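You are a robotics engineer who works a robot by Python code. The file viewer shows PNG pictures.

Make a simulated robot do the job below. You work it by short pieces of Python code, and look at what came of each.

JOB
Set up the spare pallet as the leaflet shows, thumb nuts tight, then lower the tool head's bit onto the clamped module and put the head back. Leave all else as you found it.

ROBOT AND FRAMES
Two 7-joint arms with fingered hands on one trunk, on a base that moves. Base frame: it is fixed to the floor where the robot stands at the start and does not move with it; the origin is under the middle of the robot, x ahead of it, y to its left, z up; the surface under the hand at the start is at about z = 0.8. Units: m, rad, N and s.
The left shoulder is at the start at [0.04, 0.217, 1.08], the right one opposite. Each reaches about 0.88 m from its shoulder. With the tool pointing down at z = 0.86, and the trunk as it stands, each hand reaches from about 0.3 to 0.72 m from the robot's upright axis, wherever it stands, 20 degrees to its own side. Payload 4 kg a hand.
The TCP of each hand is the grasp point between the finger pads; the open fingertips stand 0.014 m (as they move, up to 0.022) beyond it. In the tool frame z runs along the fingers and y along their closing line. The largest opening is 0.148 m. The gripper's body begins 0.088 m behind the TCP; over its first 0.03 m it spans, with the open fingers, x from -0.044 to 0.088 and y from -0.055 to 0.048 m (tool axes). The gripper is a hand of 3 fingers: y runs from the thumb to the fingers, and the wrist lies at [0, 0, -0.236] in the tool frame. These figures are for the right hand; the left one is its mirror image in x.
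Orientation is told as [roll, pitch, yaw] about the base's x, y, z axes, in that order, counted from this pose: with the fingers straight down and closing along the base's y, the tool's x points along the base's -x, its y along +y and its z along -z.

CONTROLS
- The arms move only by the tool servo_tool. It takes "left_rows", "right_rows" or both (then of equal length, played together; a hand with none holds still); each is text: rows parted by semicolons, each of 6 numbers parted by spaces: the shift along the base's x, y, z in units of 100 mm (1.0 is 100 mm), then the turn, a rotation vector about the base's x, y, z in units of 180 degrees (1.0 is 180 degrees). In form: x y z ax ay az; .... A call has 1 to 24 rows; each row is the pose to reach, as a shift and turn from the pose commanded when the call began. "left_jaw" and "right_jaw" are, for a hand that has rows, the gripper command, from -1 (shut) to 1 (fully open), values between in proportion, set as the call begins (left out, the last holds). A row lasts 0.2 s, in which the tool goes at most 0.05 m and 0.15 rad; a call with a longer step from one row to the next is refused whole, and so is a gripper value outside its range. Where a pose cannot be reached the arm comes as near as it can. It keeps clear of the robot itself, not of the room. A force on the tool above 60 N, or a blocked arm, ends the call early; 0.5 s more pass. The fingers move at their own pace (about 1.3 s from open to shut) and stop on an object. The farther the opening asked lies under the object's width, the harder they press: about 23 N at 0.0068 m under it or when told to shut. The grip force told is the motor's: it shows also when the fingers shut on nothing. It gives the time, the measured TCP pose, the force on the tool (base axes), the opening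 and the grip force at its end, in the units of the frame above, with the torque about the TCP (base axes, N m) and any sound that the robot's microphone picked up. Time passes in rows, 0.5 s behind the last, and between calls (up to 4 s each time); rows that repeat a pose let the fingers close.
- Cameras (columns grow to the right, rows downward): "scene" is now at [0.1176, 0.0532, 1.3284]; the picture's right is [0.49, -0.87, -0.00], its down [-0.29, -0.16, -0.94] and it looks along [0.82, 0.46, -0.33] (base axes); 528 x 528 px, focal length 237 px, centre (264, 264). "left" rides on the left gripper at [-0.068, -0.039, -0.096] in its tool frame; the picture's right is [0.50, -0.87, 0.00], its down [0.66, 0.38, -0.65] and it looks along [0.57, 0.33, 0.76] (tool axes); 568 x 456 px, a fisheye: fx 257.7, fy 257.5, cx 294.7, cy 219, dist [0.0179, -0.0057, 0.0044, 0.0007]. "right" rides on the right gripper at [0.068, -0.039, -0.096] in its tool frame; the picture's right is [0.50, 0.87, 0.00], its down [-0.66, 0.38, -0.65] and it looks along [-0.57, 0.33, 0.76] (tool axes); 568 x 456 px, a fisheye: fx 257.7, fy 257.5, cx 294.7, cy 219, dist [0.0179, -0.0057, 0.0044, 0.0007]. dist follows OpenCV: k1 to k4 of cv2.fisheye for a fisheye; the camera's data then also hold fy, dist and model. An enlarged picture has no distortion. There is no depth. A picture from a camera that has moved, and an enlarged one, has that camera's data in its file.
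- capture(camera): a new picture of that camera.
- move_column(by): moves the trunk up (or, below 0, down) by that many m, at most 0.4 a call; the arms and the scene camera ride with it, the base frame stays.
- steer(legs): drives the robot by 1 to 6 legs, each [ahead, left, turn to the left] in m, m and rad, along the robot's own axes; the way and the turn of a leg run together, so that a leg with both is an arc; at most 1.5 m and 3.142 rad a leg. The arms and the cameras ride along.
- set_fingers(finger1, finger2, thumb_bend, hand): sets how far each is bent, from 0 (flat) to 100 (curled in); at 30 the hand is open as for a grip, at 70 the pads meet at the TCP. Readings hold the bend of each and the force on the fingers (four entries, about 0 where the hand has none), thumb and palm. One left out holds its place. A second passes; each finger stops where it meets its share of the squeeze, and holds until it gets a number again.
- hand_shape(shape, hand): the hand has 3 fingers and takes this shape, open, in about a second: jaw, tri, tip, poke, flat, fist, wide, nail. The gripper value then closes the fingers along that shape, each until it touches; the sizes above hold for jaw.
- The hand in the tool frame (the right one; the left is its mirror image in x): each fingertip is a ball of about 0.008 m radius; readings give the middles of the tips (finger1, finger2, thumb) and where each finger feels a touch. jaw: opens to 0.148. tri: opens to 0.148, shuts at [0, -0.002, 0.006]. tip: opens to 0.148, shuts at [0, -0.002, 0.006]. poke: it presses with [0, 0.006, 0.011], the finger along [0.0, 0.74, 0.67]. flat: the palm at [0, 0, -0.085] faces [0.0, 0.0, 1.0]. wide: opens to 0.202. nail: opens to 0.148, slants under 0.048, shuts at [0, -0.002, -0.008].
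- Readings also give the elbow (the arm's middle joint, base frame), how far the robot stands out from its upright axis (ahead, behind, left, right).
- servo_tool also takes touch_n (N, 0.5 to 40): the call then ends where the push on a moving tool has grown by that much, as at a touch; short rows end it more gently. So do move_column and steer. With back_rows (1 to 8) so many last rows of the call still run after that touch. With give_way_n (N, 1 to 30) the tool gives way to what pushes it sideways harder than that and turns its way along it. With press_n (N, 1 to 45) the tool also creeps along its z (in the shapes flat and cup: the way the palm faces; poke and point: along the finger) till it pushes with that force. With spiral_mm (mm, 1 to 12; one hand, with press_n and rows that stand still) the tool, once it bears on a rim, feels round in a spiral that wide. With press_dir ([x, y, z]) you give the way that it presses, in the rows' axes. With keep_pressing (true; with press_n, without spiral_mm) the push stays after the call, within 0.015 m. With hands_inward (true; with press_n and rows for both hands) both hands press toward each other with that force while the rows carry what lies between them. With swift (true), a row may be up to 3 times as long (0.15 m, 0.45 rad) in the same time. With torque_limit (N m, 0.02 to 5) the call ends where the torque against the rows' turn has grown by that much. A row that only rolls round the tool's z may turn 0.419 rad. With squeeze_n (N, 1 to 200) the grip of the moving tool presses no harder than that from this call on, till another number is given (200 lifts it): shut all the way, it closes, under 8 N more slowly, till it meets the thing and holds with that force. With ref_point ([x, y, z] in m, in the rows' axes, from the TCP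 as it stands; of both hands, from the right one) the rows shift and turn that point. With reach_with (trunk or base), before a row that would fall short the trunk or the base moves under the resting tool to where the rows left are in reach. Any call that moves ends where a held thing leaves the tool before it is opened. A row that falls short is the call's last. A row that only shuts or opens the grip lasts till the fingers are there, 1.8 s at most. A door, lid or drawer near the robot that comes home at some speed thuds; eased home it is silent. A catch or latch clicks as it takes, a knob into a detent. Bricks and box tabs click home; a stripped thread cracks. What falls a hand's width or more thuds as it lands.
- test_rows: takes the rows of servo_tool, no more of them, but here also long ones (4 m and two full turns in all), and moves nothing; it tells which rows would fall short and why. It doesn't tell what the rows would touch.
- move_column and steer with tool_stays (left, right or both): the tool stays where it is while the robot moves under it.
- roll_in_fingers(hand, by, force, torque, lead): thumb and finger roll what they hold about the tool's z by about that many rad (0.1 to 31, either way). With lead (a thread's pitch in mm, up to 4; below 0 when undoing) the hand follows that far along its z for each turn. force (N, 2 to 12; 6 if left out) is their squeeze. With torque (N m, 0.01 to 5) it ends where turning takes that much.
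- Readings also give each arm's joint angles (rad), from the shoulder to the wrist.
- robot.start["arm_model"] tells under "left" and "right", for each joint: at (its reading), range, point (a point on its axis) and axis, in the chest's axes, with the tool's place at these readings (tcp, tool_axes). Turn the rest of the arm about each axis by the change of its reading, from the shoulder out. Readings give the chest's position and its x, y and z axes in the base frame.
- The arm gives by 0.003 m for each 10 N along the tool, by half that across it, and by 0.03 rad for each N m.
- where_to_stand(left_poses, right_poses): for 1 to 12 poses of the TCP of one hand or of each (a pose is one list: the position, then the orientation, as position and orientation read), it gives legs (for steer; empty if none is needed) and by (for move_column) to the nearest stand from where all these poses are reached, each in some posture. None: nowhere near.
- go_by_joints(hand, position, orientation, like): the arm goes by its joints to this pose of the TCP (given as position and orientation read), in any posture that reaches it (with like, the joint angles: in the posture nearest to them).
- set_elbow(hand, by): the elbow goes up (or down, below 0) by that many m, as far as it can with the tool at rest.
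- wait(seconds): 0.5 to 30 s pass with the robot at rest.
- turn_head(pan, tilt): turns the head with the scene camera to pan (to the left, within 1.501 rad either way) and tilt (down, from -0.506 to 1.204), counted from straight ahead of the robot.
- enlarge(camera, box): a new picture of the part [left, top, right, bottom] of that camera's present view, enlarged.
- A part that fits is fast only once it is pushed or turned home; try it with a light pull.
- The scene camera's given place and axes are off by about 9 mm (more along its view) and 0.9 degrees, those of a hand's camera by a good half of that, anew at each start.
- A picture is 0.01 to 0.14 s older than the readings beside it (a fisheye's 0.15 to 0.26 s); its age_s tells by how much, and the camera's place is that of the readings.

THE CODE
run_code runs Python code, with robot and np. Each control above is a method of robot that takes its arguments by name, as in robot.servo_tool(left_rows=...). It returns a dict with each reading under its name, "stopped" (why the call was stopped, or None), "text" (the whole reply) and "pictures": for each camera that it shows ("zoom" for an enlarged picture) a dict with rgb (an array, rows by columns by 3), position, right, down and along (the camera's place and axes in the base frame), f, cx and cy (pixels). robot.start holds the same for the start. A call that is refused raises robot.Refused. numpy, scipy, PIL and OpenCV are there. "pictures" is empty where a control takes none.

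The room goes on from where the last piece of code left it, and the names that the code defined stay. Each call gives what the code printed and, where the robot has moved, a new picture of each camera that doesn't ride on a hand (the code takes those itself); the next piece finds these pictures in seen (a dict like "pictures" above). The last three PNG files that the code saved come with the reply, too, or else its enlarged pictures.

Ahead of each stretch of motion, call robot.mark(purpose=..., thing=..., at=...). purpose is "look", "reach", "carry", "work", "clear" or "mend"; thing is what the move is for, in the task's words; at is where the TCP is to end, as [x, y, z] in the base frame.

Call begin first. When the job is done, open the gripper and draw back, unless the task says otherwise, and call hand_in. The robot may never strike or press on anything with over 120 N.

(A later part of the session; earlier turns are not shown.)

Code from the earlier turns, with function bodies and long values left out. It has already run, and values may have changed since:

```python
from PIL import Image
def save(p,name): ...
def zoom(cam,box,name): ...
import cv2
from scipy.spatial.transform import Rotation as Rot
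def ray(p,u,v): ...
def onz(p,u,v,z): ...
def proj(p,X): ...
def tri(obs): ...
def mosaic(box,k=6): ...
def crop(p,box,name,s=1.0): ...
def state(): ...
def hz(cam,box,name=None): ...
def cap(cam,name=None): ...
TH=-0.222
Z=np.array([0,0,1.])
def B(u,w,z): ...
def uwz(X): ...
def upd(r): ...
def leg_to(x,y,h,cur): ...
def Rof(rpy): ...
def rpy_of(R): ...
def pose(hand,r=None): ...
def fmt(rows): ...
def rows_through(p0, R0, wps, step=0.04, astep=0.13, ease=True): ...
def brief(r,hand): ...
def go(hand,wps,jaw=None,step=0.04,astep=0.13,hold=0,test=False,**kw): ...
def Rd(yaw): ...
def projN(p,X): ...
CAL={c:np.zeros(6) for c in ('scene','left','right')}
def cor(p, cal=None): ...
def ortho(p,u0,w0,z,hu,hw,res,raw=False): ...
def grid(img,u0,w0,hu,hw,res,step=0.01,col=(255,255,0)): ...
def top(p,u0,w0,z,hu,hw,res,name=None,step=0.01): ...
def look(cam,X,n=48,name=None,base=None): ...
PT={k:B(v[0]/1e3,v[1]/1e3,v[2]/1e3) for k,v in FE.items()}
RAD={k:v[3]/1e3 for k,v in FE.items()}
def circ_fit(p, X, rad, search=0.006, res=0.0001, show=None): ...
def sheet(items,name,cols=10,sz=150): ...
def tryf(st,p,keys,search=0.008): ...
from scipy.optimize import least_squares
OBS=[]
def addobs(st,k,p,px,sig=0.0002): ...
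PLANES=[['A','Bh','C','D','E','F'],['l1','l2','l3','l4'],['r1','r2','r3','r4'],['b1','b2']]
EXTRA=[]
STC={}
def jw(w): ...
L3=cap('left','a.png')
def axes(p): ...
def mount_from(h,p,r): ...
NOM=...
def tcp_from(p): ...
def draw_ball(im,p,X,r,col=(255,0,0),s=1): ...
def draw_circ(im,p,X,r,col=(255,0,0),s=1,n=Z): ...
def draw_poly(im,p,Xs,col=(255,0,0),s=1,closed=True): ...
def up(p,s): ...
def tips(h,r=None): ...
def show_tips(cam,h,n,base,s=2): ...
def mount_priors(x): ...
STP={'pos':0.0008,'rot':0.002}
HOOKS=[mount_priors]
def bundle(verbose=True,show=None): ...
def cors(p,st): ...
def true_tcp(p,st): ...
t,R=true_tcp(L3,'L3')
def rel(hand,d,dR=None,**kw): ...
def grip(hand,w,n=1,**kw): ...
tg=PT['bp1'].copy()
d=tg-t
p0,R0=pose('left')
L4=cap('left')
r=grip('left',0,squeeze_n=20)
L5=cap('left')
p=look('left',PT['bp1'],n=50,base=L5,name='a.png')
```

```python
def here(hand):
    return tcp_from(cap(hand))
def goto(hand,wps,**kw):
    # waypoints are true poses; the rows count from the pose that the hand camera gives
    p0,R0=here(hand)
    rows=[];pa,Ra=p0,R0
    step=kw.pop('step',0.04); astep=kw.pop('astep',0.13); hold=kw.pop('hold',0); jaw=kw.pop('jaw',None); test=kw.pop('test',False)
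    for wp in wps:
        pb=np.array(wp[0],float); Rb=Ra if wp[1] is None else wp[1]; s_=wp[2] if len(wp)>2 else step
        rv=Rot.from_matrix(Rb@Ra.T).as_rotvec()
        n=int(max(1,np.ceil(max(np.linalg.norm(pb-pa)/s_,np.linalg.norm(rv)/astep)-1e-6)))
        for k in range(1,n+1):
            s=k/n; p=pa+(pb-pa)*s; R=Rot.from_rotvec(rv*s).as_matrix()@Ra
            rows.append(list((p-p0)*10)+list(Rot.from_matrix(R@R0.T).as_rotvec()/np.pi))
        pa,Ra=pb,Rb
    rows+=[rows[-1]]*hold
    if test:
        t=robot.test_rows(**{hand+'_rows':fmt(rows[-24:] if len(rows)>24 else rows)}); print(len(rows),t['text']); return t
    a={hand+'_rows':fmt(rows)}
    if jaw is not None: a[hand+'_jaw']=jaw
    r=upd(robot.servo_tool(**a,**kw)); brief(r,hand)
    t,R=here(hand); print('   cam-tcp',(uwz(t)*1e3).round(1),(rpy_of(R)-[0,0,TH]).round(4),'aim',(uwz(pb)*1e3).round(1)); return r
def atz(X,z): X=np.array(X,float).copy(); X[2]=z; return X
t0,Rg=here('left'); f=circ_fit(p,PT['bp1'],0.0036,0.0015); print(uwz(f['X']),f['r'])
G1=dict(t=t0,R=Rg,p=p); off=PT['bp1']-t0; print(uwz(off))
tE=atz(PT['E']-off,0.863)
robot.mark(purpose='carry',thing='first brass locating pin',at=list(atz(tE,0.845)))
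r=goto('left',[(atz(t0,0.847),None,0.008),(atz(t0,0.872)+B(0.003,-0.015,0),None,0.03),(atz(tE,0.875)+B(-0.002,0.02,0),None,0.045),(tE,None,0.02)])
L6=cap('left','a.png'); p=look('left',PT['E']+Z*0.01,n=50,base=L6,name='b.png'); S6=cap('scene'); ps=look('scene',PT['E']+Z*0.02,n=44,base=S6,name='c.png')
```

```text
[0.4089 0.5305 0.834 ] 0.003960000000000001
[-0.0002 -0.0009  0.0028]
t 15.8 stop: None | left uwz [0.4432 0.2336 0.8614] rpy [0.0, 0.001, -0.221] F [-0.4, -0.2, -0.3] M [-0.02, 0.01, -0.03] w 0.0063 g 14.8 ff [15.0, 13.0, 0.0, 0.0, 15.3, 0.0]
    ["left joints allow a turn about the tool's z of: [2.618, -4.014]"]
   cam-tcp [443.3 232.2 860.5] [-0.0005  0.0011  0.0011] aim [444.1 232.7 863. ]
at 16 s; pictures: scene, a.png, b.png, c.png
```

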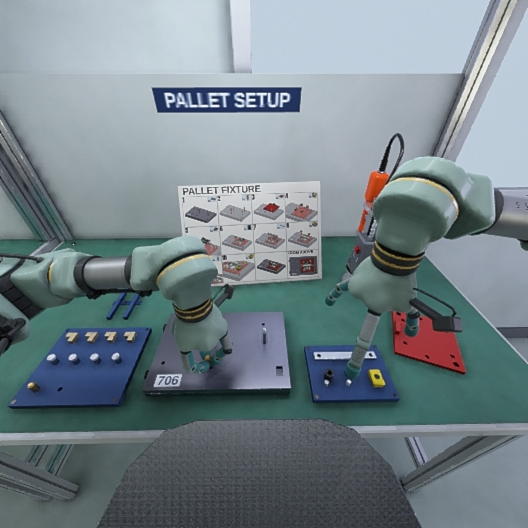

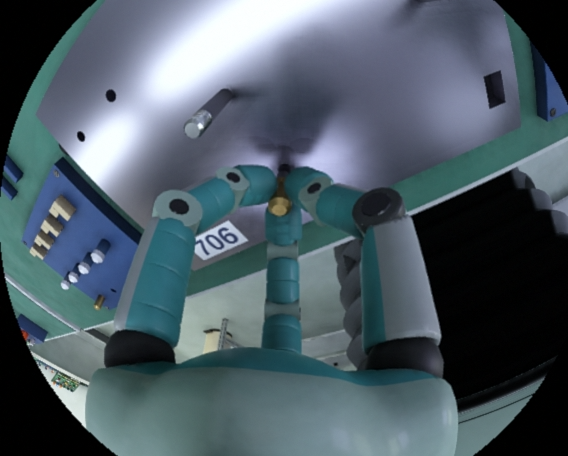

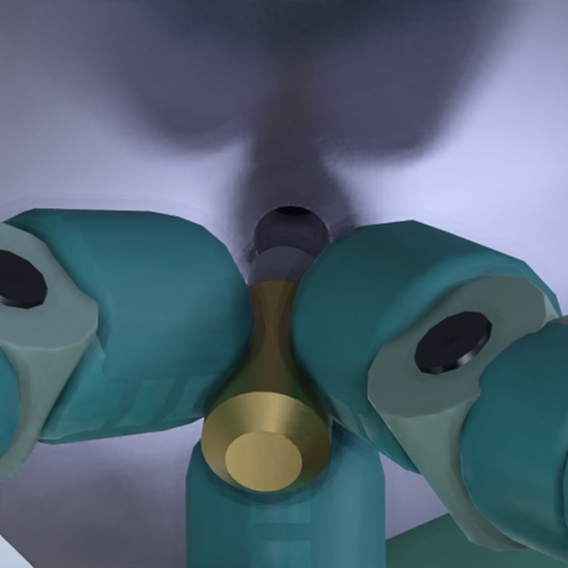

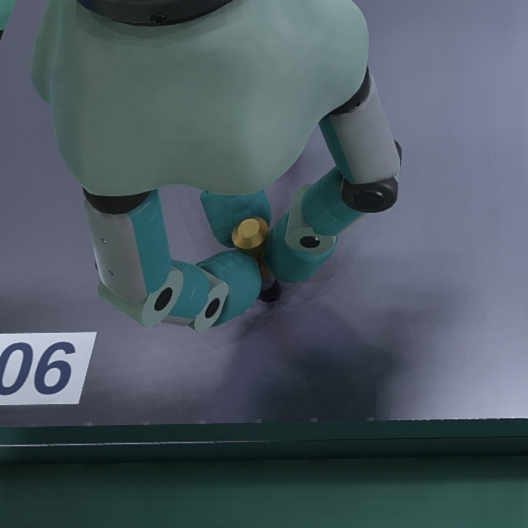

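```python
t,R=tcp_from(p)
ztop=t[2]+0.0028
f=circ_fit(p,atz(t+off,ztop),0.0036,0.0012); print('top',uwz(f['X'])*1e3,f['r'])
fh=circ_fit(p,PT['E'],0.0041,0.002); print('hole',uwz(fh['X'])*1e3,fh['r'])
s=2.5; im=up(p,s); c=f['X']
draw_circ(im,p,c,0.0036,s=s); draw_circ(im,p,c-Z*0.0025,0.006,s=s); draw_circ(im,p,c-Z*0.0215,0.006,(0,255,0),s=s); draw_circ(im,p,c-Z*0.0305,0.0037,(0,255,255),s=s)
draw_circ(im,p,fh['X'],0.0041,(255,255,0),s=s)
Image.fromarray(im).crop((400,400,1100,1350)).save('a.png')
s=6; im=up(ps,s)
draw_circ(im,ps,c,0.0036,s=s); draw_circ(im,ps,c-Z*0.0215,0.006,(0,255,0),s=s); draw_circ(im,ps,c-Z*0.0305,0.0037,(0,255,255),s=s);draw_circ(im,ps,fh['X'],0.0041,(255,255,0),s=s)
Image.fromarray(im).crop((1250,1200,1900,1950)).save('b.png')
```

```text
top [443.5718 232.4504 863.2516] 0.004230000000000001
hole [444.8125 231.197  826.494 ] 0.0038950000000000013
at 16 s; pictures: a.png, b.png
```

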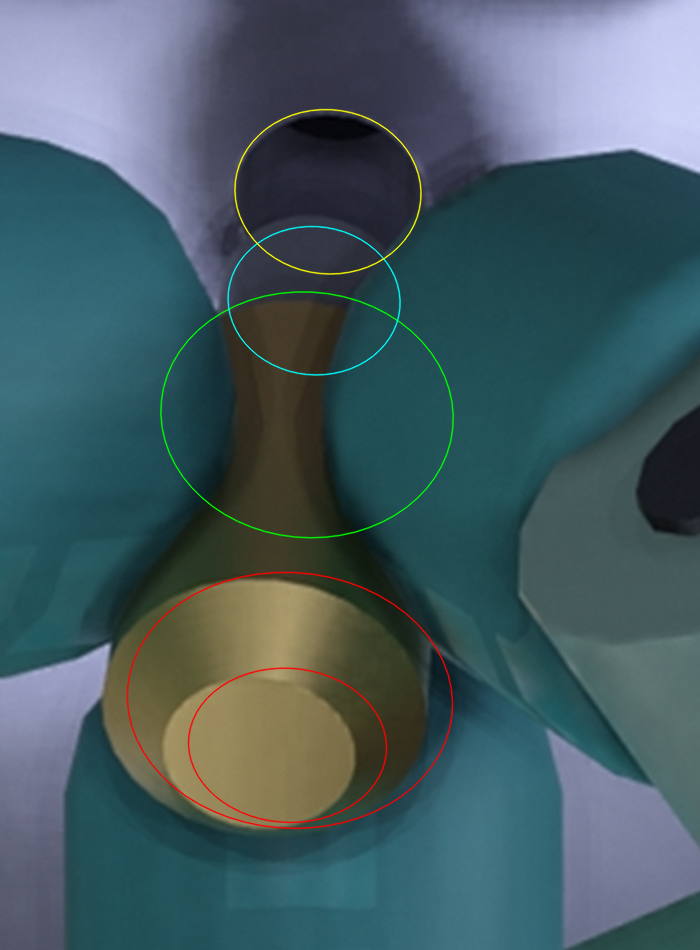

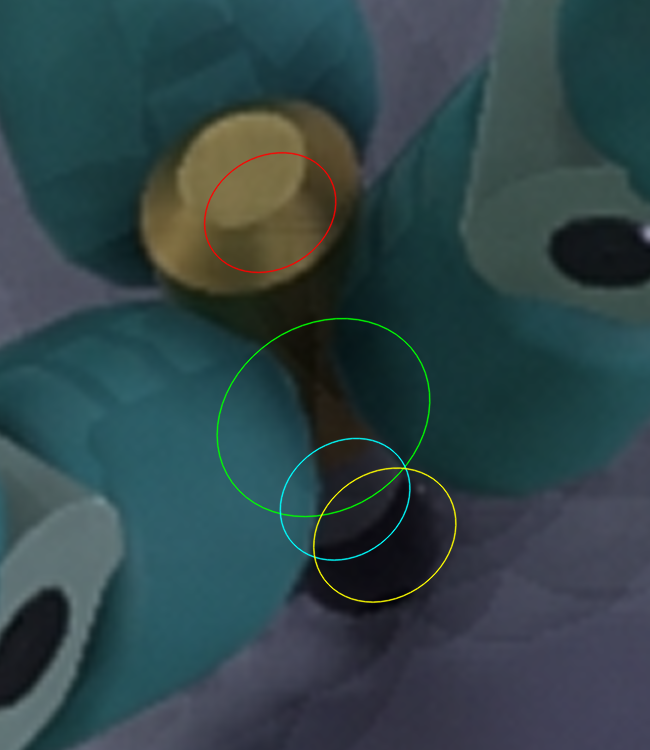

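```python
t,R=here('left'); a=t+B(0.0005,-0.001,0)
robot.mark(purpose='work',thing='first brass locating pin into its hole',at=list(atz(a,0.8455)))
r=goto('left',[(atz(a,t[2]-0.002),None),(atz(a,0.842),None,0.003)],touch_n=5)
p=look('left',PT['E']+Z*0.01,n=50,name='b.png')
```

```text
t 17.9 stop: stopped in row 7 (left hand): the force on the tool changed by as much as was asked; the commanded pose now lies on the row's line, as far along as the tool got | left uwz [0.4435 0.2329 0.8475] rpy [0.0, 0.001, -0.221] F [-0.1, -1.4, -0.9] M [-0.01, 0.04, 0.02] w 0.0064 g 20.0 ff [19.1, 16.4, 0.0, 0.0, 21.1, 0.0]
    ["left joints allow a turn about the tool's z of: [2.618, -4.014]", "stopped in row 7 (left hand): the force on the tool changed by as much as was asked; the commanded pose now lies on the row's line, as far along as the tool got"]
   cam-tcp [442.8 230.7 848.8] [-0.0004  0.0011  0.0001] aim [443.8 231.2 842. ]
at 18 s; pictures: scene, b.png
```

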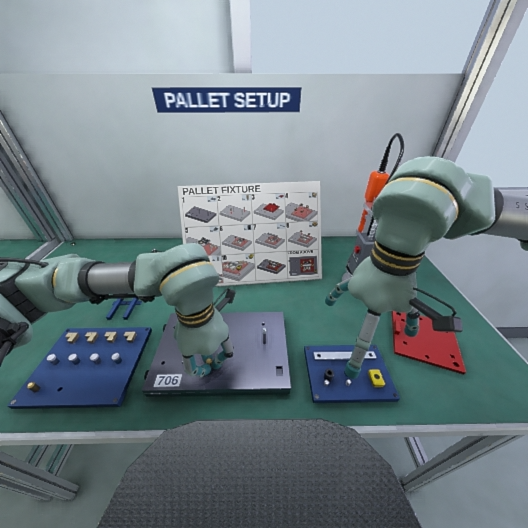

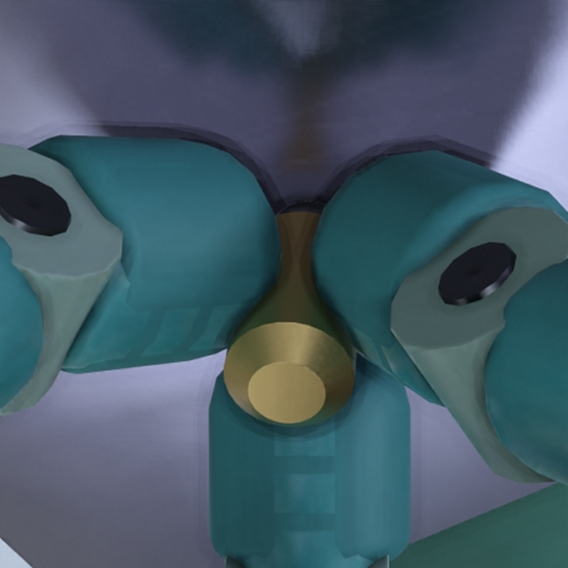

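```python
def press(hand,n,rows=5,**kw):
    r=upd(robot.servo_tool(**{hand+'_rows':'; '.join(['0 0 0 0 0 0']*rows)},press_n=n,**kw)); brief(r,hand)
    t,R=here(hand); print('   cam-tcp',(uwz(t)*1e3).round(1),(rpy_of(R)-[0,0,TH]).round(4),'meanF',r.get(hand+'_mean force')); return r
r=press('left',12,5)
p=look('left',PT['E']+Z*0.01,n=50,name='b.png')
```

```text
t 19.1 stop: None | left uwz [0.4431 0.2306 0.8444] rpy [-0.002, 0.0, -0.221] F [-0.8, -1.3, 7.2] M [-0.04, 0.0, -0.03] w 0.0063 g 19.8 ff [20.1, 17.7, 0.0, 0.0, 22.7, 0.0]
    ["left joints allow a turn about the tool's z of: [2.618, -4.014]", 'heard: snap']
   cam-tcp [442.5 231.1 843.9] [-0.0024  0.001  -0.0003] meanF [-0.88, -0.63, 6.39]
at 19 s; pictures: scene, b.png
```

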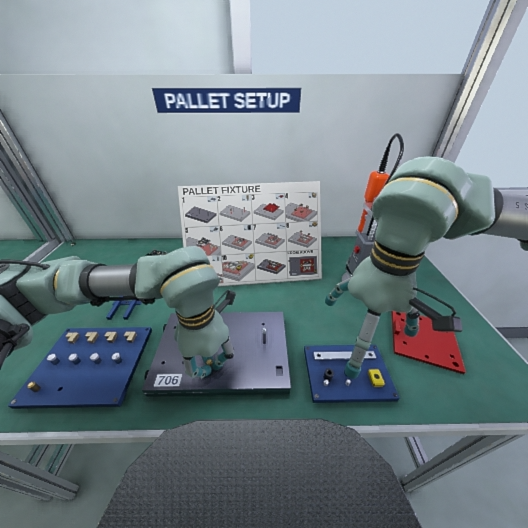

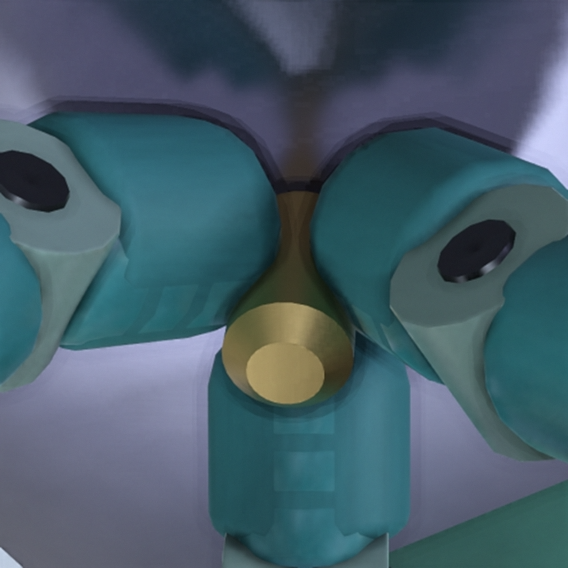

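```python
t,R=here('left')
robot.mark(purpose='clear',thing='first brass locating pin',at=list(atz(t,0.875)))
r=goto('left',[(t+Z*0.0003,None),(t+Z*0.001,None),(atz(t,0.875),None,0.015)],jaw=jw(0.03))
Lc=cap('left'); pE=look('left',PT['E']+Z*0.012,n=48,base=Lc,name='a.png')
tg=atz(PT['bp2'],0.848)
robot.mark(purpose='reach',thing='second brass locating pin',at=list(atz(tg,0.832)))
r=goto('left',[(atz(tg,0.875)+B(0.002,-0.02,0),Rd(0),0.045),(atz(tg,0.862),None),(tg,None)])
L7=cap('left'); p=look('left',PT['bp2'],n=48,base=L7,name='b.png')
def circ2(p,X,rad,search=0.002,tol=0.06,res=0.00005,sign=0):
    u0,w0,z=uwz(X); h=search+rad*1.5; q=cor(p)
    im=ortho(p,u0,w0,z,h,h,res); g=cv2.GaussianBlur(np.log(im.astype(np.float32)+12),(0,0),0.00012/res)
    gx=cv2.Sobel(g,cv2.CV_32F,1,0);gy=cv2.Sobel(g,cv2.CV_32F,0,1)
    k=np.argmax(gx**2+gy**2,2)[...,None]; gx=np.take_along_axis(gx,k,2)[...,0]; gy=np.take_along_axis(gy,k,2)[...,0]
    m=np.hypot(gx,gy)+1e-9; wgt=m/(m+0.03); c2=(gx*gx-gy*gy)/m**2*wgt; s2=2*gx*gy/m**2*wgt
    best=(-9,)
    for rr in np.linspace(1-tol,1+tol,7)*rad/res:
        n=int(rr+5); yy,xx=np.mgrid[-n:n+1,-n:n+1]; d=np.hypot(xx,yy)+1e-6; k=np.exp(-(d-rr)**2/3); k/=k.sum()
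        s=cv2.filter2D(c2,-1,(k*(xx*xx-yy*yy)/d**2).astype(np.float32))+cv2.filter2D(s2,-1,(k*2*xx*yy/d**2).astype(np.float32))
        c=(s.shape[0]-1)/2; Y,Xx=np.mgrid[:s.shape[0],:s.shape[1]]; s[np.hypot(Y-c,Xx-c)>search/res]=-9
        j,i=np.unravel_index(s.argmax(),s.shape)
        if s[j,i]>best[0]: best=(s[j,i],j,i,rr)
    s,j,i,rr=best; Xn=B(u0+h-(j+.5)*res,w0+h-(i+.5)*res,z)
    v=im.copy(); cv2.circle(v,(int(i),int(j)),int(round(rr)),(255,0,0),1)
    return dict(X=Xn,px=projN(q,Xn),r=rr*res,s=float(s),im=v)
f1=circ2(p,PT['bp2']-Z*0.001,0.0036,0.004); f2=circ2(pE,atz(PT['E'],0.8475),0.0036,0.004)
for f in (f1,f2): print(uwz(f['X'])*1e3,f['r'],f['s'])
sheet([('bp2',f1['im']),('E',f2['im'])],'c.png',2,380)
```

```text
t 22.3 stop: None | left uwz [0.4431 0.233  0.8703] rpy [0.0, 0.001, -0.221] F [-0.2, 0.3, 0.3] M [-0.01, 0.01, 0.01] w 0.0311 g 0.0 ff [0.0, 0.0, 0.0, 0.1, 0.1, 0.1]
    ["left joints allow a turn about the tool's z of: [2.618, -4.014]"]
   cam-tcp [444.6 230.9 871.8] [-0.0016  0.0014 -0.001 ] aim [442.5 231.1 875. ]
t 25.3 stop: None | left uwz [0.4067 0.5793 0.8475] rpy [-0.002, 0.001, -0.221] F [-0.2, 0.0, -0.3] M [0.03, -0.02, 0.01] w 0.0301 g 0.1 ff [0.1, 0.1, 0.0, 0.1, 0.1, 0.1]
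    ["left joints allow a turn about the tool's z of: [1.396, -4.538]"]
   cam-tcp [406.8 578.6 846.3] [-0.0015  0.0017  0.0016] aim [407.1 577.2 848. ]
[407.6444 577.5995 833.0069] 0.003456 0.8134347200393677
[441.6275 232.712  847.5   ] 0.003672 0.7803457379341125
at 25 s; pictures: scene, a.png, b.png, c.png
```

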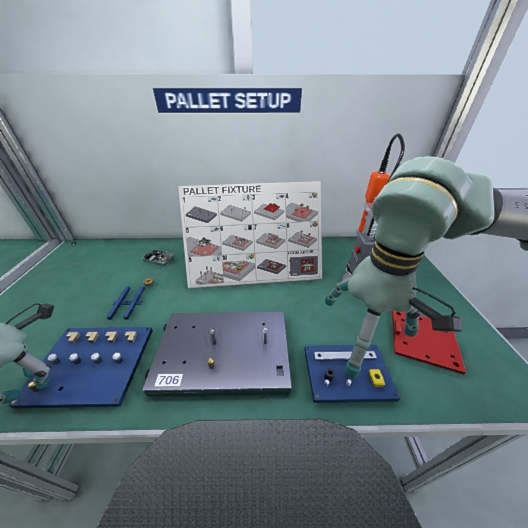

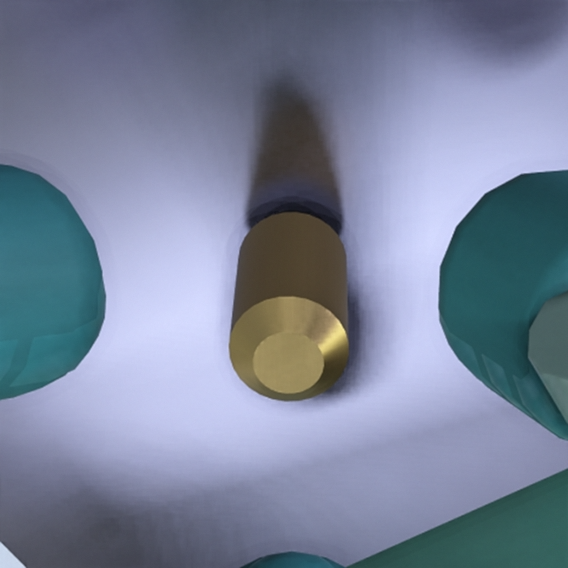

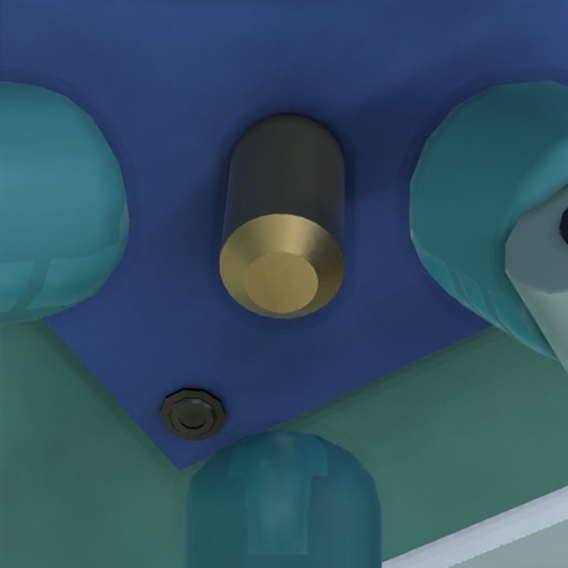

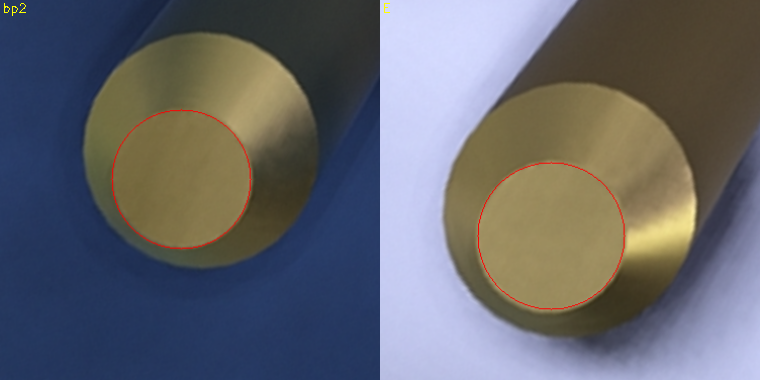

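```python
S7=cap('scene'); ps=look('scene',PT['E']+Z*0.012,n=44,base=S7)
s=6; im=up(ps,s)
for dz,col,r_ in ((0,(0,255,0),0.006),(0.021,(255,0,0),0.0036)): draw_circ(im,ps,PT['E']+Z*dz,r_,col,s=s)
draw_circ(im,ps,PT['D'],0.0041,(0,255,0),s=s)
Image.fromarray(im).crop((500,1200,2000,2000)).save('a.png')
f=circ2(ps,PT['E']+Z*0.023,0.0036,0.005); print(uwz(f['X'])*1e3,f['r'],f['s'])
fD=circ2(ps,PT['D'],0.0041,0.004); print(uwz(fD['X']-PT['D'])*1e3)
```

```text
[447.6775 231.762  849.494 ] 0.003456 0.8564673066139221
[0.325 0.175 0.   ]
at 25 s; pictures: a.png
```

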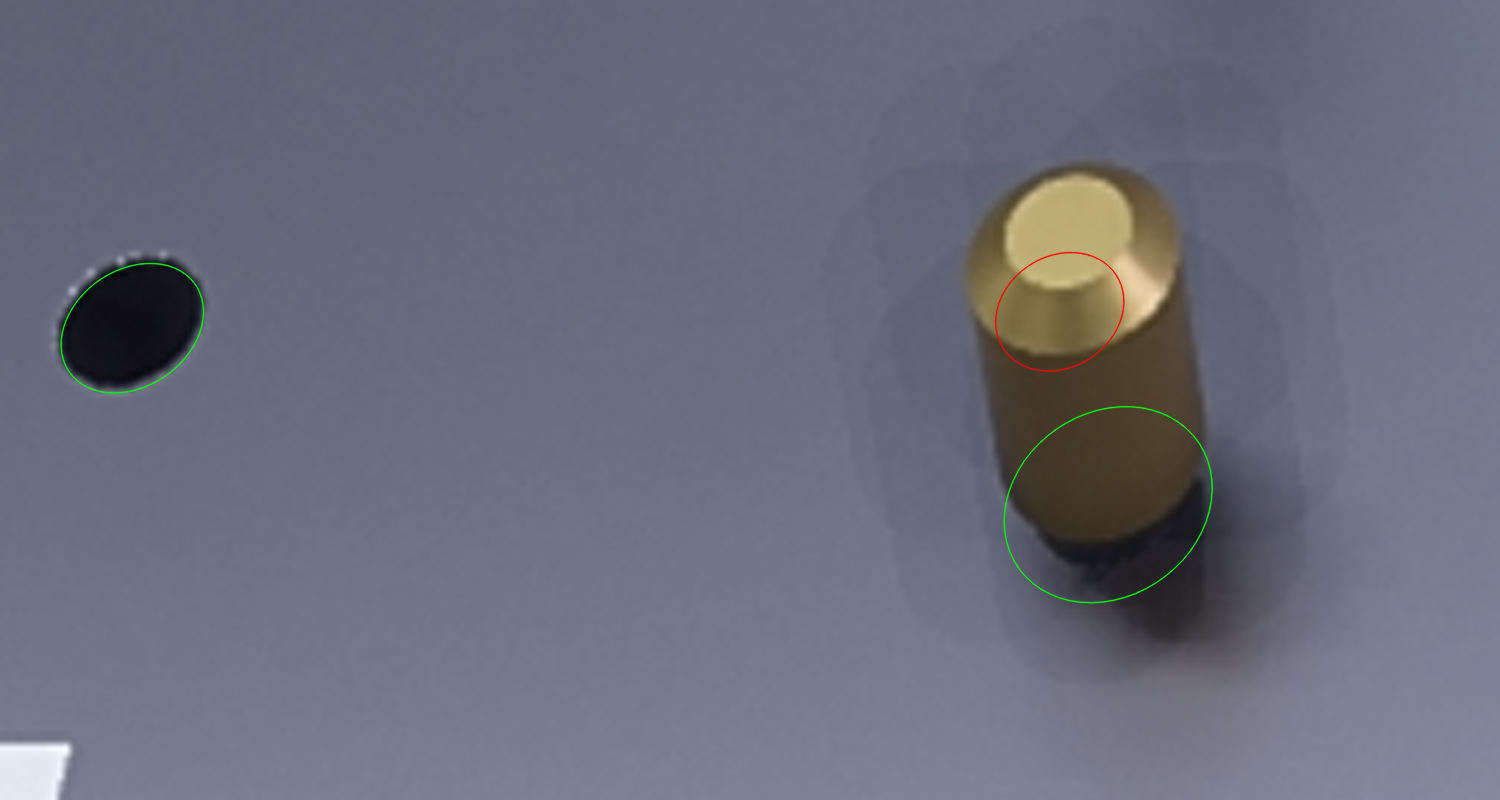

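```python
tg=atz(f1['X'],0.8318)
r=goto('left',[(tg,None,0.008)])
r=grip('left',0,squeeze_n=20)
t0,Rg=here('left'); p=look('left',PT['bp2'],n=48,name='a.png')
f=circ2(p,atz(t0,0.833),0.0035,0.003); print(uwz(f['X'])*1e3,f['r'],f['s'], uwz(t0)*1e3)
```

```text
t 26.2 stop: None | left uwz [0.4071 0.5773 0.8335] rpy [-0.002, 0.001, -0.221] F [0.6, 0.7, 0.5] M [-0.01, 0.0, 0.0] w 0.0301 g 0.1 ff [0.1, 0.1, 0.1, 0.2, 0.0, 0.0]
    ["left joints allow a turn about the tool's z of: [1.396, -4.538]"]
   cam-tcp [407.1 575.6 833.3] [-0.0042  0.0031  0.0008] aim [407.6 577.6 831.8]
t 27.8 stop: None | left uwz [0.4072 0.5776 0.8336] rpy [-0.002, 0.001, -0.221] F [0.0, 0.1, 0.2] M [-0.03, 0.0, -0.04] w 0.0075 g 19.7 ff [18.8, 18.2, 0.1, 0.0, 18.1, 0.1]
    ["left joints allow a turn about the tool's z of: [1.396, -4.538]"]
   tips [[-0.0095, 0.0057, 0.0061], [0.0081, 0.0039, 0.0059], [0.0004, -0.0097, 0.0048]]
[407.4277 577.6684 833.    ] 0.0035 0.8547778129577637 [407.2027 575.9434 833.4619]
at 28 s; pictures: scene, a.png
```

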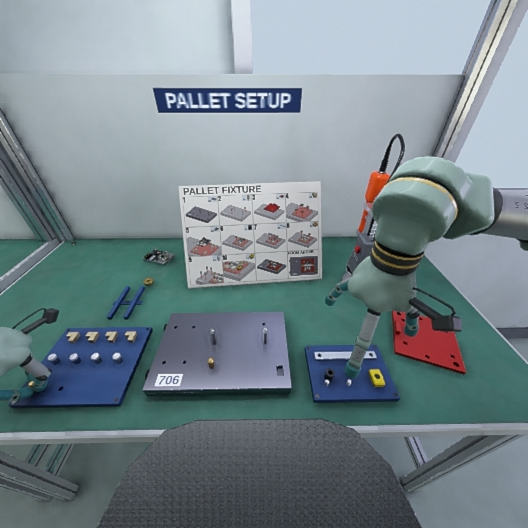

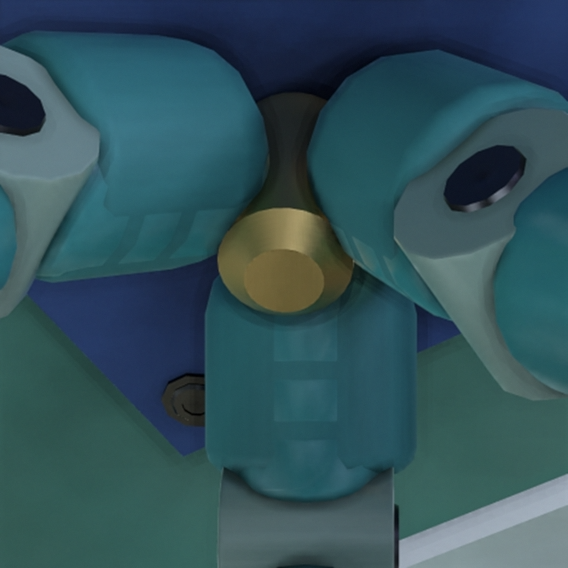

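```python
def here(hand):
    t,R=tcp_from(cap(hand)); t2,R2=pose(hand)
    if np.linalg.norm(t-t2)<0.005:
        return (t+t2)/2,Rot.from_matrix([R,R2]).mean().as_matrix()
    return t,R
t0,Rg=here('left'); off=B(0.0002,0.0007,0)
tF=atz(PT['F']-off,0.867)
robot.mark(purpose='carry',thing='second brass locating pin',at=list(atz(tF,0.847)))
r=goto('left',[(atz(t0,0.849),None,0.008),(atz(t0,0.885)+B(0.008,-0.02,0),None,0.045),(B(0.5,0.32,0.92),None,0.048),(atz(tF,0.915)+B(0,0.03,0),None,0.045),(atz(tF,0.89),None),(tF,None,0.02)])
def pin_check(hand,hole,Ltip,rtop=0.0035,rsh=0.0036,dtop=0.0,rh=0.0041):
    b=cap(hand); p=look(hand,hole+Z*0.012,n=48,base=b); t,R=tcp_from(p)
    f=circ2(p,t+Z*dtop,rtop,0.003,tol=0.03); fh=circ2(p,hole,rh,0.003,tol=0.03)
    print('top',uwz(f['X'])*1e3,round(f['r']*1e3,2),round(f['s'],2),'hole',uwz(fh['X'])*1e3,round(fh['r']*1e3,2),round(fh['s'],2),'hole-top',uwz(fh['X']-f['X'])*1e3)
    s=2.5; im=up(p,s); c=f['X']
    draw_circ(im,p,c,rtop,s=s); draw_circ(im,p,c-Z*Ltip,rsh,(0,255,255),s=s); draw_circ(im,p,fh['X'],rh,(255,255,0),s=s)
    Image.fromarray(im).crop((350,250,1100,1420)).save('a.png')
    return p,f,fh
p,f,fh=pin_check('left',PT['F'],0.0315,dtop=-0.0005)
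ps=look('scene',PT['F']+Z*0.02,n=44); s=6; im=up(ps,s); c=f['X']
draw_circ(im,ps,c,0.0036,s=s); draw_circ(im,ps,c-Z*0.0315,0.0036,(0,255,255),s=s);draw_circ(im,ps,fh['X'],0.0041,(255,255,0),s=s)
Image.fromarray(im).crop((1250,1200,1900,1950)).save('b.png')
```

```text
t 32.2 stop: None | left uwz [0.555  0.1217 0.8653] rpy [0.003, -0.002, -0.22] F [-0.6, 0.7, -0.2] M [0.01, -0.03, 0.0] w 0.0074 g 19.5 ff [20.0, 17.7, 0.0, 0.1, 17.9, 0.0]
    ["left joints allow a turn about the tool's z of: [2.269, -4.189]"]
   cam-tcp [555.1 121.  864.7] [ 0.0032 -0.0029  0.0018] aim [554.9 120.6 867. ]
top [555.7979 122.5497 863.679 ] 3.5 0.9 hole [555.1366 121.3223 826.5146] 4.14 0.56 hole-top [ -0.6613  -1.2274 -37.1645]
at 32 s; pictures: scene, a.png, b.png
```

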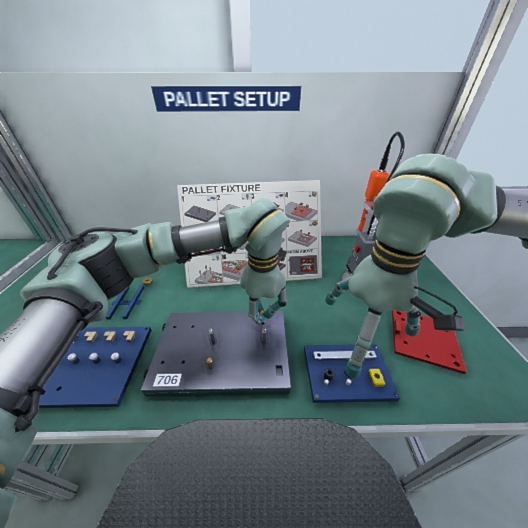

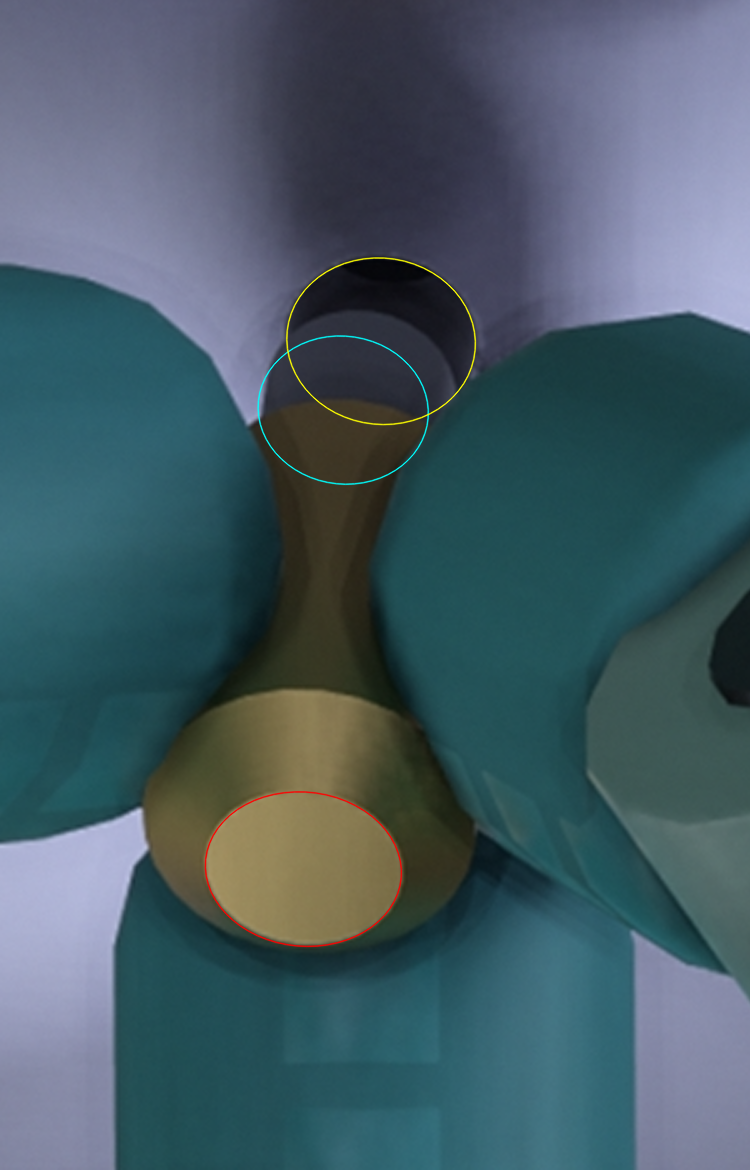

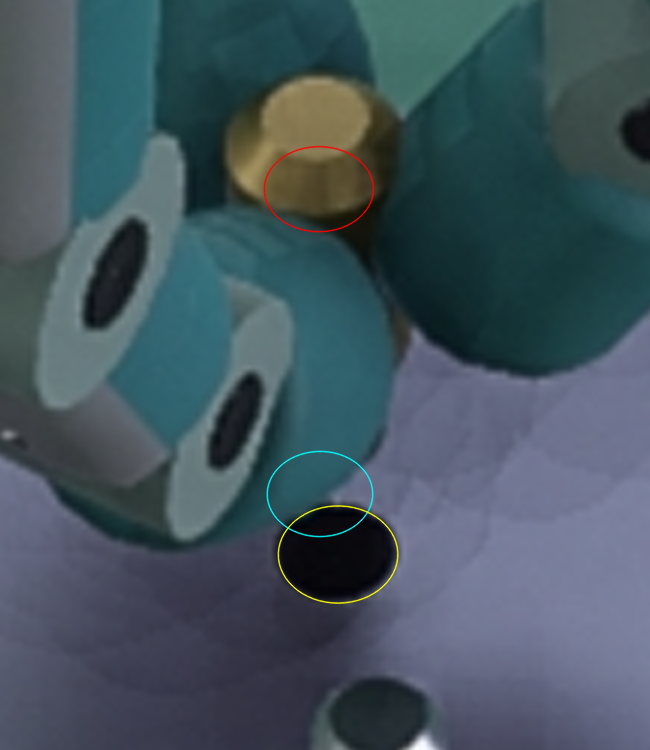

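```python
fs=circ2(ps,f['X']+B(0.006,0,0),0.0034,0.003,tol=0.05); print(uwz(fs['X'])*1e3,fs['r'],fs['s'])
fhs=circ2(ps,PT['F'],0.0041,0.002); print('hole scene',uwz(fhs['X'])*1e3,fhs['r'])
X,e=tri([(cor(p),*f['px']),(cor(ps),*fs['px'])]); print(uwz(X)*1e3,e)
Rr=cap('right'); pr=look('right',PT['F']+Z*0.02,n=48,base=Rr); s=2.5; im=up(pr,s)
draw_circ(im,pr,X,0.0034,s=s); draw_circ(im,pr,X-Z*0.0315,0.0039,(0,255,255),s=s);draw_circ(im,pr,PT['F'],0.0041,(255,255,0),s=s)
Image.fromarray(im).crop((300,300,1120,1120)).save('b.png')
im=up(p,s); draw_circ(im,p,X,0.0034,s=s); draw_circ(im,p,X-Z*0.0315,0.0039,(0,255,255),s=s); draw_circ(im,p,X-Z*0.0215,0.006,(0,255,0),s=s);draw_circ(im,p,PT['F'],0.0041,(255,255,0),s=s)
Image.fromarray(im).crop((350,250,1100,1420)).save('a.png')
print(uwz(tcp_from(cap('left'))[0]))
```

```text
[561.9729 122.7247 863.679 ] 0.00357 0.8228219151496887
hole scene [555.2866 121.5223 826.5146] 0.003936
[558.2824 121.8222 867.3981] [0.001, 0.001]
[0.5552 0.1204 0.8642]
at 32 s; pictures: b.png, a.png
```

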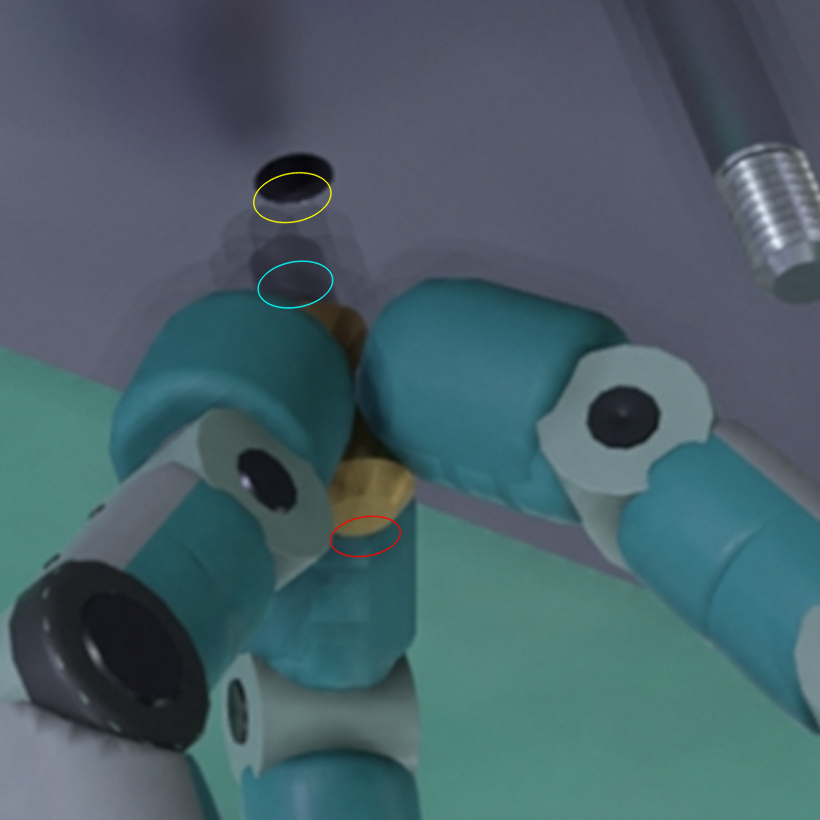

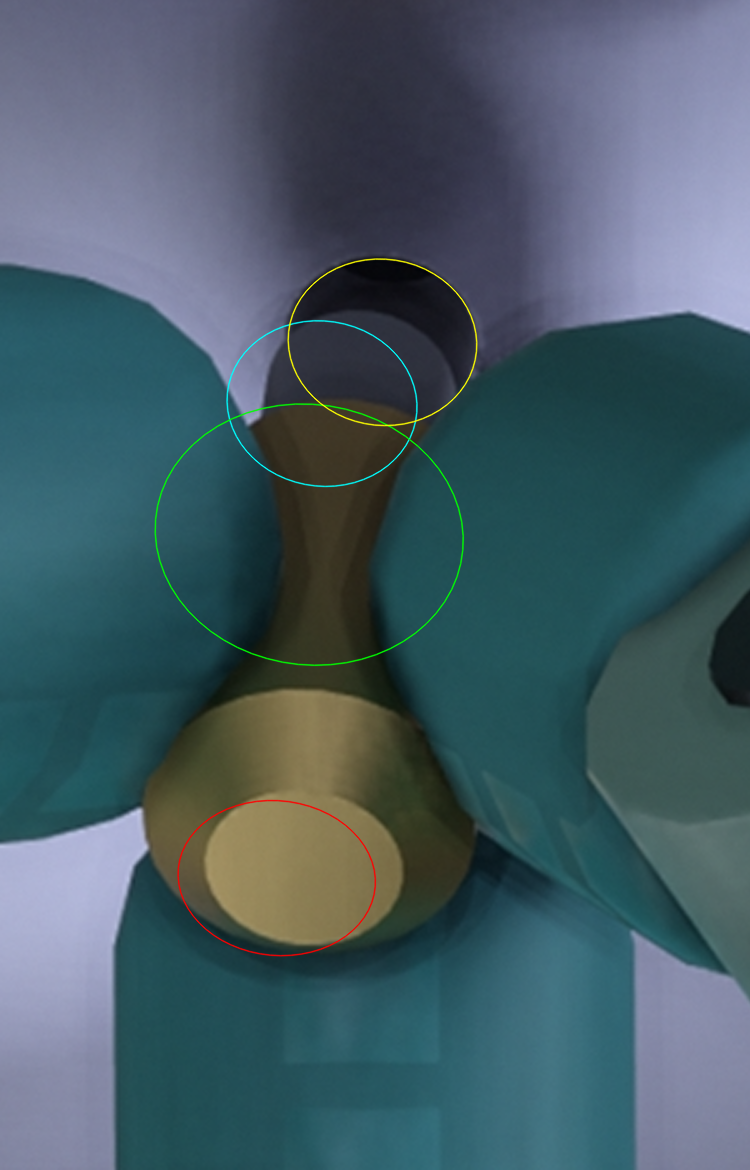

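```python
p_old=p
p,f,fh=pin_check('left',PT['F'],0.0315,dtop=-0.0005)
print(np.abs(p['rgb'].astype(int)-p_old['rgb']).mean(), p['age_s'], p_old['age_s'])
ps2=look('scene',PT['F']+Z*0.02,n=44)
fs=circ2(ps2,f['X']+B(0.006,0,0),0.0034,0.003,tol=0.05); print(uwz(fs['X'])*1e3,fs['r'],fs['s'])
fhs=circ2(ps2,PT['F'],0.0041,0.002); print('hole scene',uwz(fhs['X'])*1e3,fhs['r'])
print(robot.capture(camera='left')['text'])
```

```text
top [555.7979 122.5497 863.679 ] 3.5 0.9 hole [555.1366 121.3223 826.5146] 4.14 0.58 hole-top [ -0.6613  -1.2274 -37.1645]
8.975309751702705 0.204 0.204
[561.9729 122.7247 863.679 ] 0.00357 0.8281237483024597
hole scene [555.2866 121.5223 826.5146] 0.003936
taken
at 32 s; pictures: a.png
```

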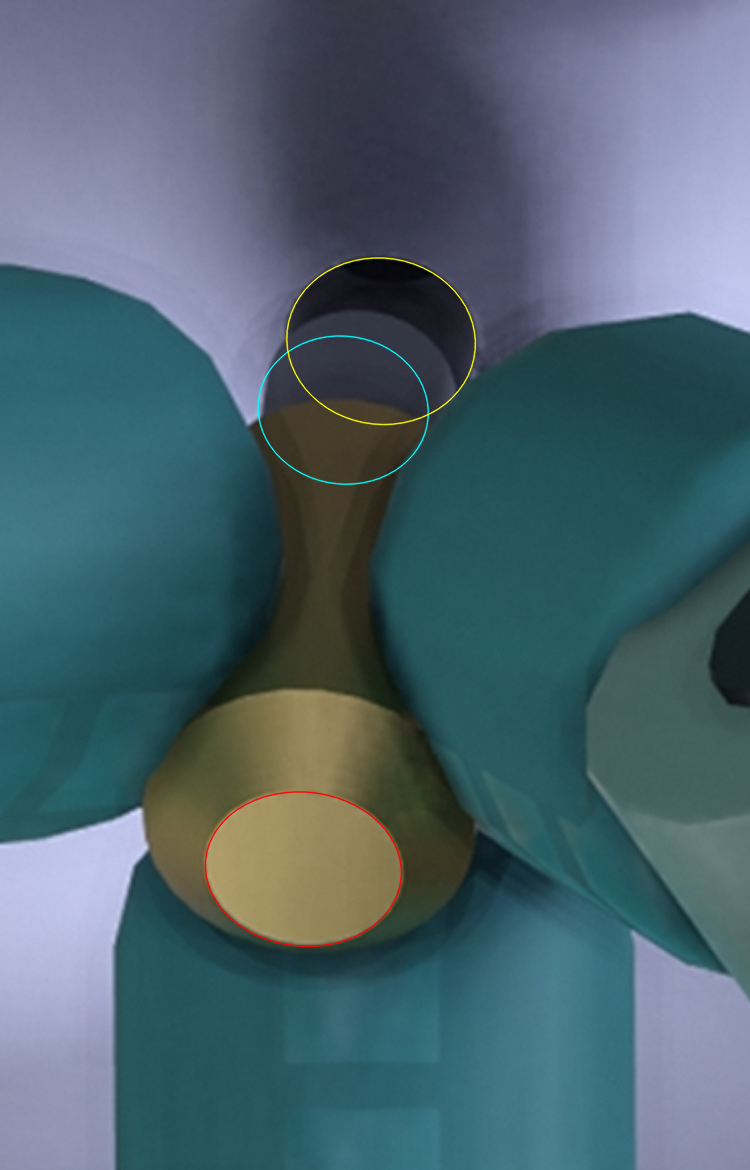

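```python
def collect(st,cam,keys,search=0.004,n=48,name='a.png',smin=0.45):
    b=cap(cam); out=[]
    for k in keys:
        u,v=proj(cor(b),PT[k]); H,Wd=b['rgb'].shape[:2]
        if (PT[k]-b['position'])@b['along']<0.02 or not(3<u<Wd-3 and 3<v<H-3): continue
        p=look(cam,PT[k],n=44 if cam=='scene' else 40,base=b)
        f=circ2(p,PT[k],RAD[k],search,tol=0.08,res=0.0001); out.append((st,k,p,f))
    sheet([('%d %s %.2f'%(i,c[1],c[3]['s']),c[3]['im']) for i,c in enumerate(out)],name,8,180)
    for c in out: print(c[1],(uwz(c[3]['X']-PT[c[1]])*1e3).round(1)[:2],round(c[3]['r']*1e3,2),round(c[3]['s'],2),end=' | ')
    print(); return b,out
for k in ('l1','l2','l3','l4','r1','r2','r3','r4'): RAD[k]=0.0039
RAD['b1']=RAD['b2']=0.0045; RAD['tag']=0.006
ALL=['A','Bh','C','D','F','r1','r2','r3','r4','b1','b2','tag','l2','l4']
bL,cL=collect('L8','left',ALL,0.006,name='a.png'); bR,cR=collect('R8','right',ALL,0.006,name='b.png'); save(bL,'c.png')
```

```text
A [ 1.  -5.8] 3.99 0.95 | Bh [-1.4  2.9] 3.88 0.22 | C [ 2.1 -0.4] 3.77 0.22 | D [1.  0.1] 3.88 0.47 | F [ 0.5 -0.2] 3.77 0.57 | r1 [1.  2.1] 4.11 0.91 | r3 [3.4 2.2] 3.8 0.93 | b1 [1.8 2.5] 4.74 0.83 | tag [2.  4.4] 5.84 0.97 | l2 [ 0.7 -5.9] 3.9 0.83 | l4 [2.6 0.7] 3.59 0.22 | 
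A [-2.2 -4.1] 3.88 0.33 | Bh [-2.8 -3.5] 3.88 0.93 | C [-2.1  2.9] 3.77 0.11 | D [ 0.2 -5.3] 3.77 0.12 | F [-2.5 -2. ] 4.1 0.95 | r1 [-2.1 -1.3] 4.0 0.94 | r2 [-1.5 -0.3] 3.8 0.9 | r3 [-1.2 -1.2] 3.9 0.91 | r4 [-1.  -0.1] 4.0 0.91 | b1 [-1.7 -1.2] 4.74 0.96 | b2 [-1.6 -0.3] 4.74 0.98 | tag [-1.3 -0.4] 5.84 0.97 | l2 [4.7 3.6] 3.59 0.14 | l4 [-1.7 -3.4] 4.11 0.85 |
at 32 s; pictures: a.png, b.png, c.png
```

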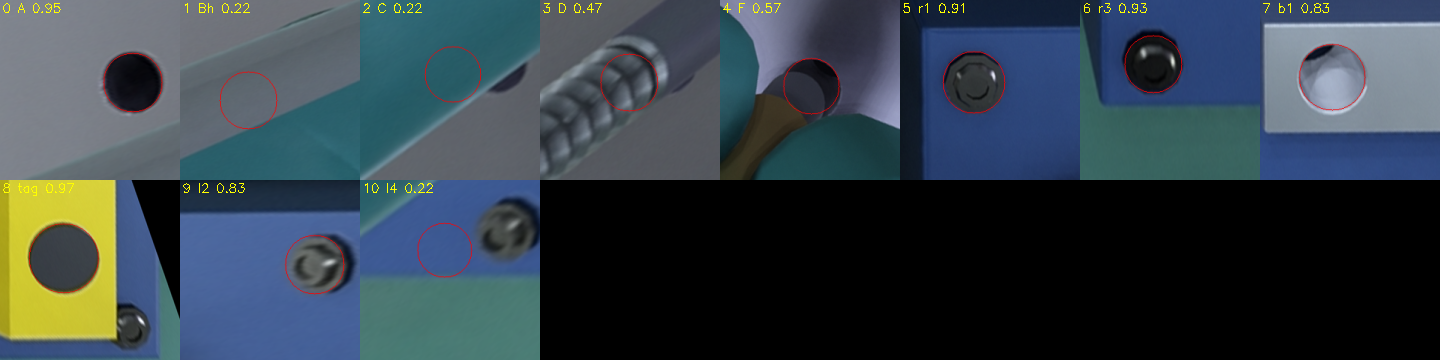

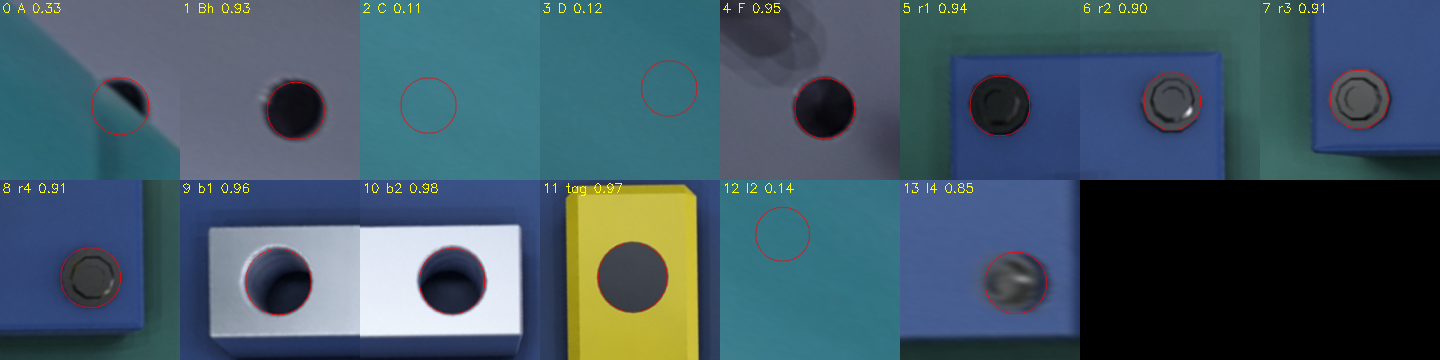

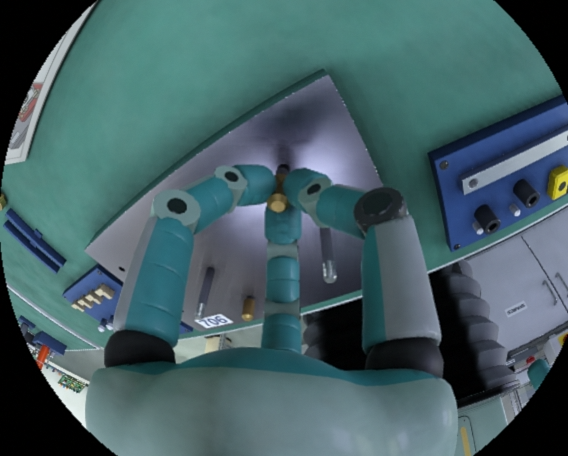

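```python
def take(c,idx):
    for i in idx:
        st,k,p,f=c[i]; addobs(st,k,p,f['px'],0.0004 if k[0] in 'lr' else 0.0002)
take(cL,[0,5,6,7,8]); take(cR,[1,4,5,6,7,8,9,10,11,13]); addobs('L8','F',p,fh['px'],0.0002)
bS,cS=collect('S8','scene',['Bh','D','F','r1','r3','r4','b1','tag'],0.003); take(cS,[i for i,c in enumerate(cS) if c[3]['s']>0.7])
PT['tmp1']=X.copy(); addobs('L8','tmp1',p,f['px'],0.0002); addobs('S8','tmp1',ps2,fs['px'],0.0002)
bundle(False,show=['E','F','tmp1','L8','R8','S8','l4','r1','bp1'])
```

```text
Bh [0.2 0.2] 3.88 0.89 | D [0.3 0.2] 3.99 0.94 | F [0.2 0.2] 3.99 0.91 | r1 [0.2 0.1] 3.69 0.84 | r3 [0.1 0.3] 4.21 0.86 | r4 [0.1 0.4] 4.0 0.89 | b1 [0.2 0.2] 4.62 0.96 | tag [0.2 0. ] 5.68 0.96 | 
scene [ -6.5   6.6   4.6   5.1   4.5 -11.2] +- [2.3 2.5 1.9 1.2 2.1 1.8]
left [-1.9 -2.3  2.   6.7  2.6 -5.7] +- [3.  2.6 2.1 0.5 1.6 1.9]
right [ 0.4  2.9 -1.4 -6.9 -1.2 -0.7] +- [2.2 2.3 2.2 0.5 1.5 1.9]
E [443.7 231.7 826.3] [0.6 0.6 2.3]
F [554.7 121.1 826.3] [0.6 0.7 2.3]
bp1 [407.9 531.7 834.2] [0.9 0.9 2.4]
l4 [386.  409.6 812.6] [0.8 0.8 2.4]
r1 [495.9  17.6 812.8] [0.8 0.7 2.3]
tmp1 [557.6 121.6 867.5] [0.6 0.7 2.3]
rms mm 0.17372526329800678 [('R0', 'l4', 0.56), ('S8', 'tmp1', 0.49), ('M0', 'r4', 0.48), ('L8', 'tmp1', 0.48), ('M0', 'r1', 0.44)]
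L8 [-0.5  0.4 -0.5  0.2  0.6 -1.9]
R8 [-1.1 -0.5  0.5  0.1  0.7 -0.2]
S8 [-0.1 -0.2  0.2  0.3  0.  -0.1]
mount [ 0.8 -1.1 -0.3  0.8 -0.5  1.  -0.7 -0.6]
at 32 s; pictures: a.png
```

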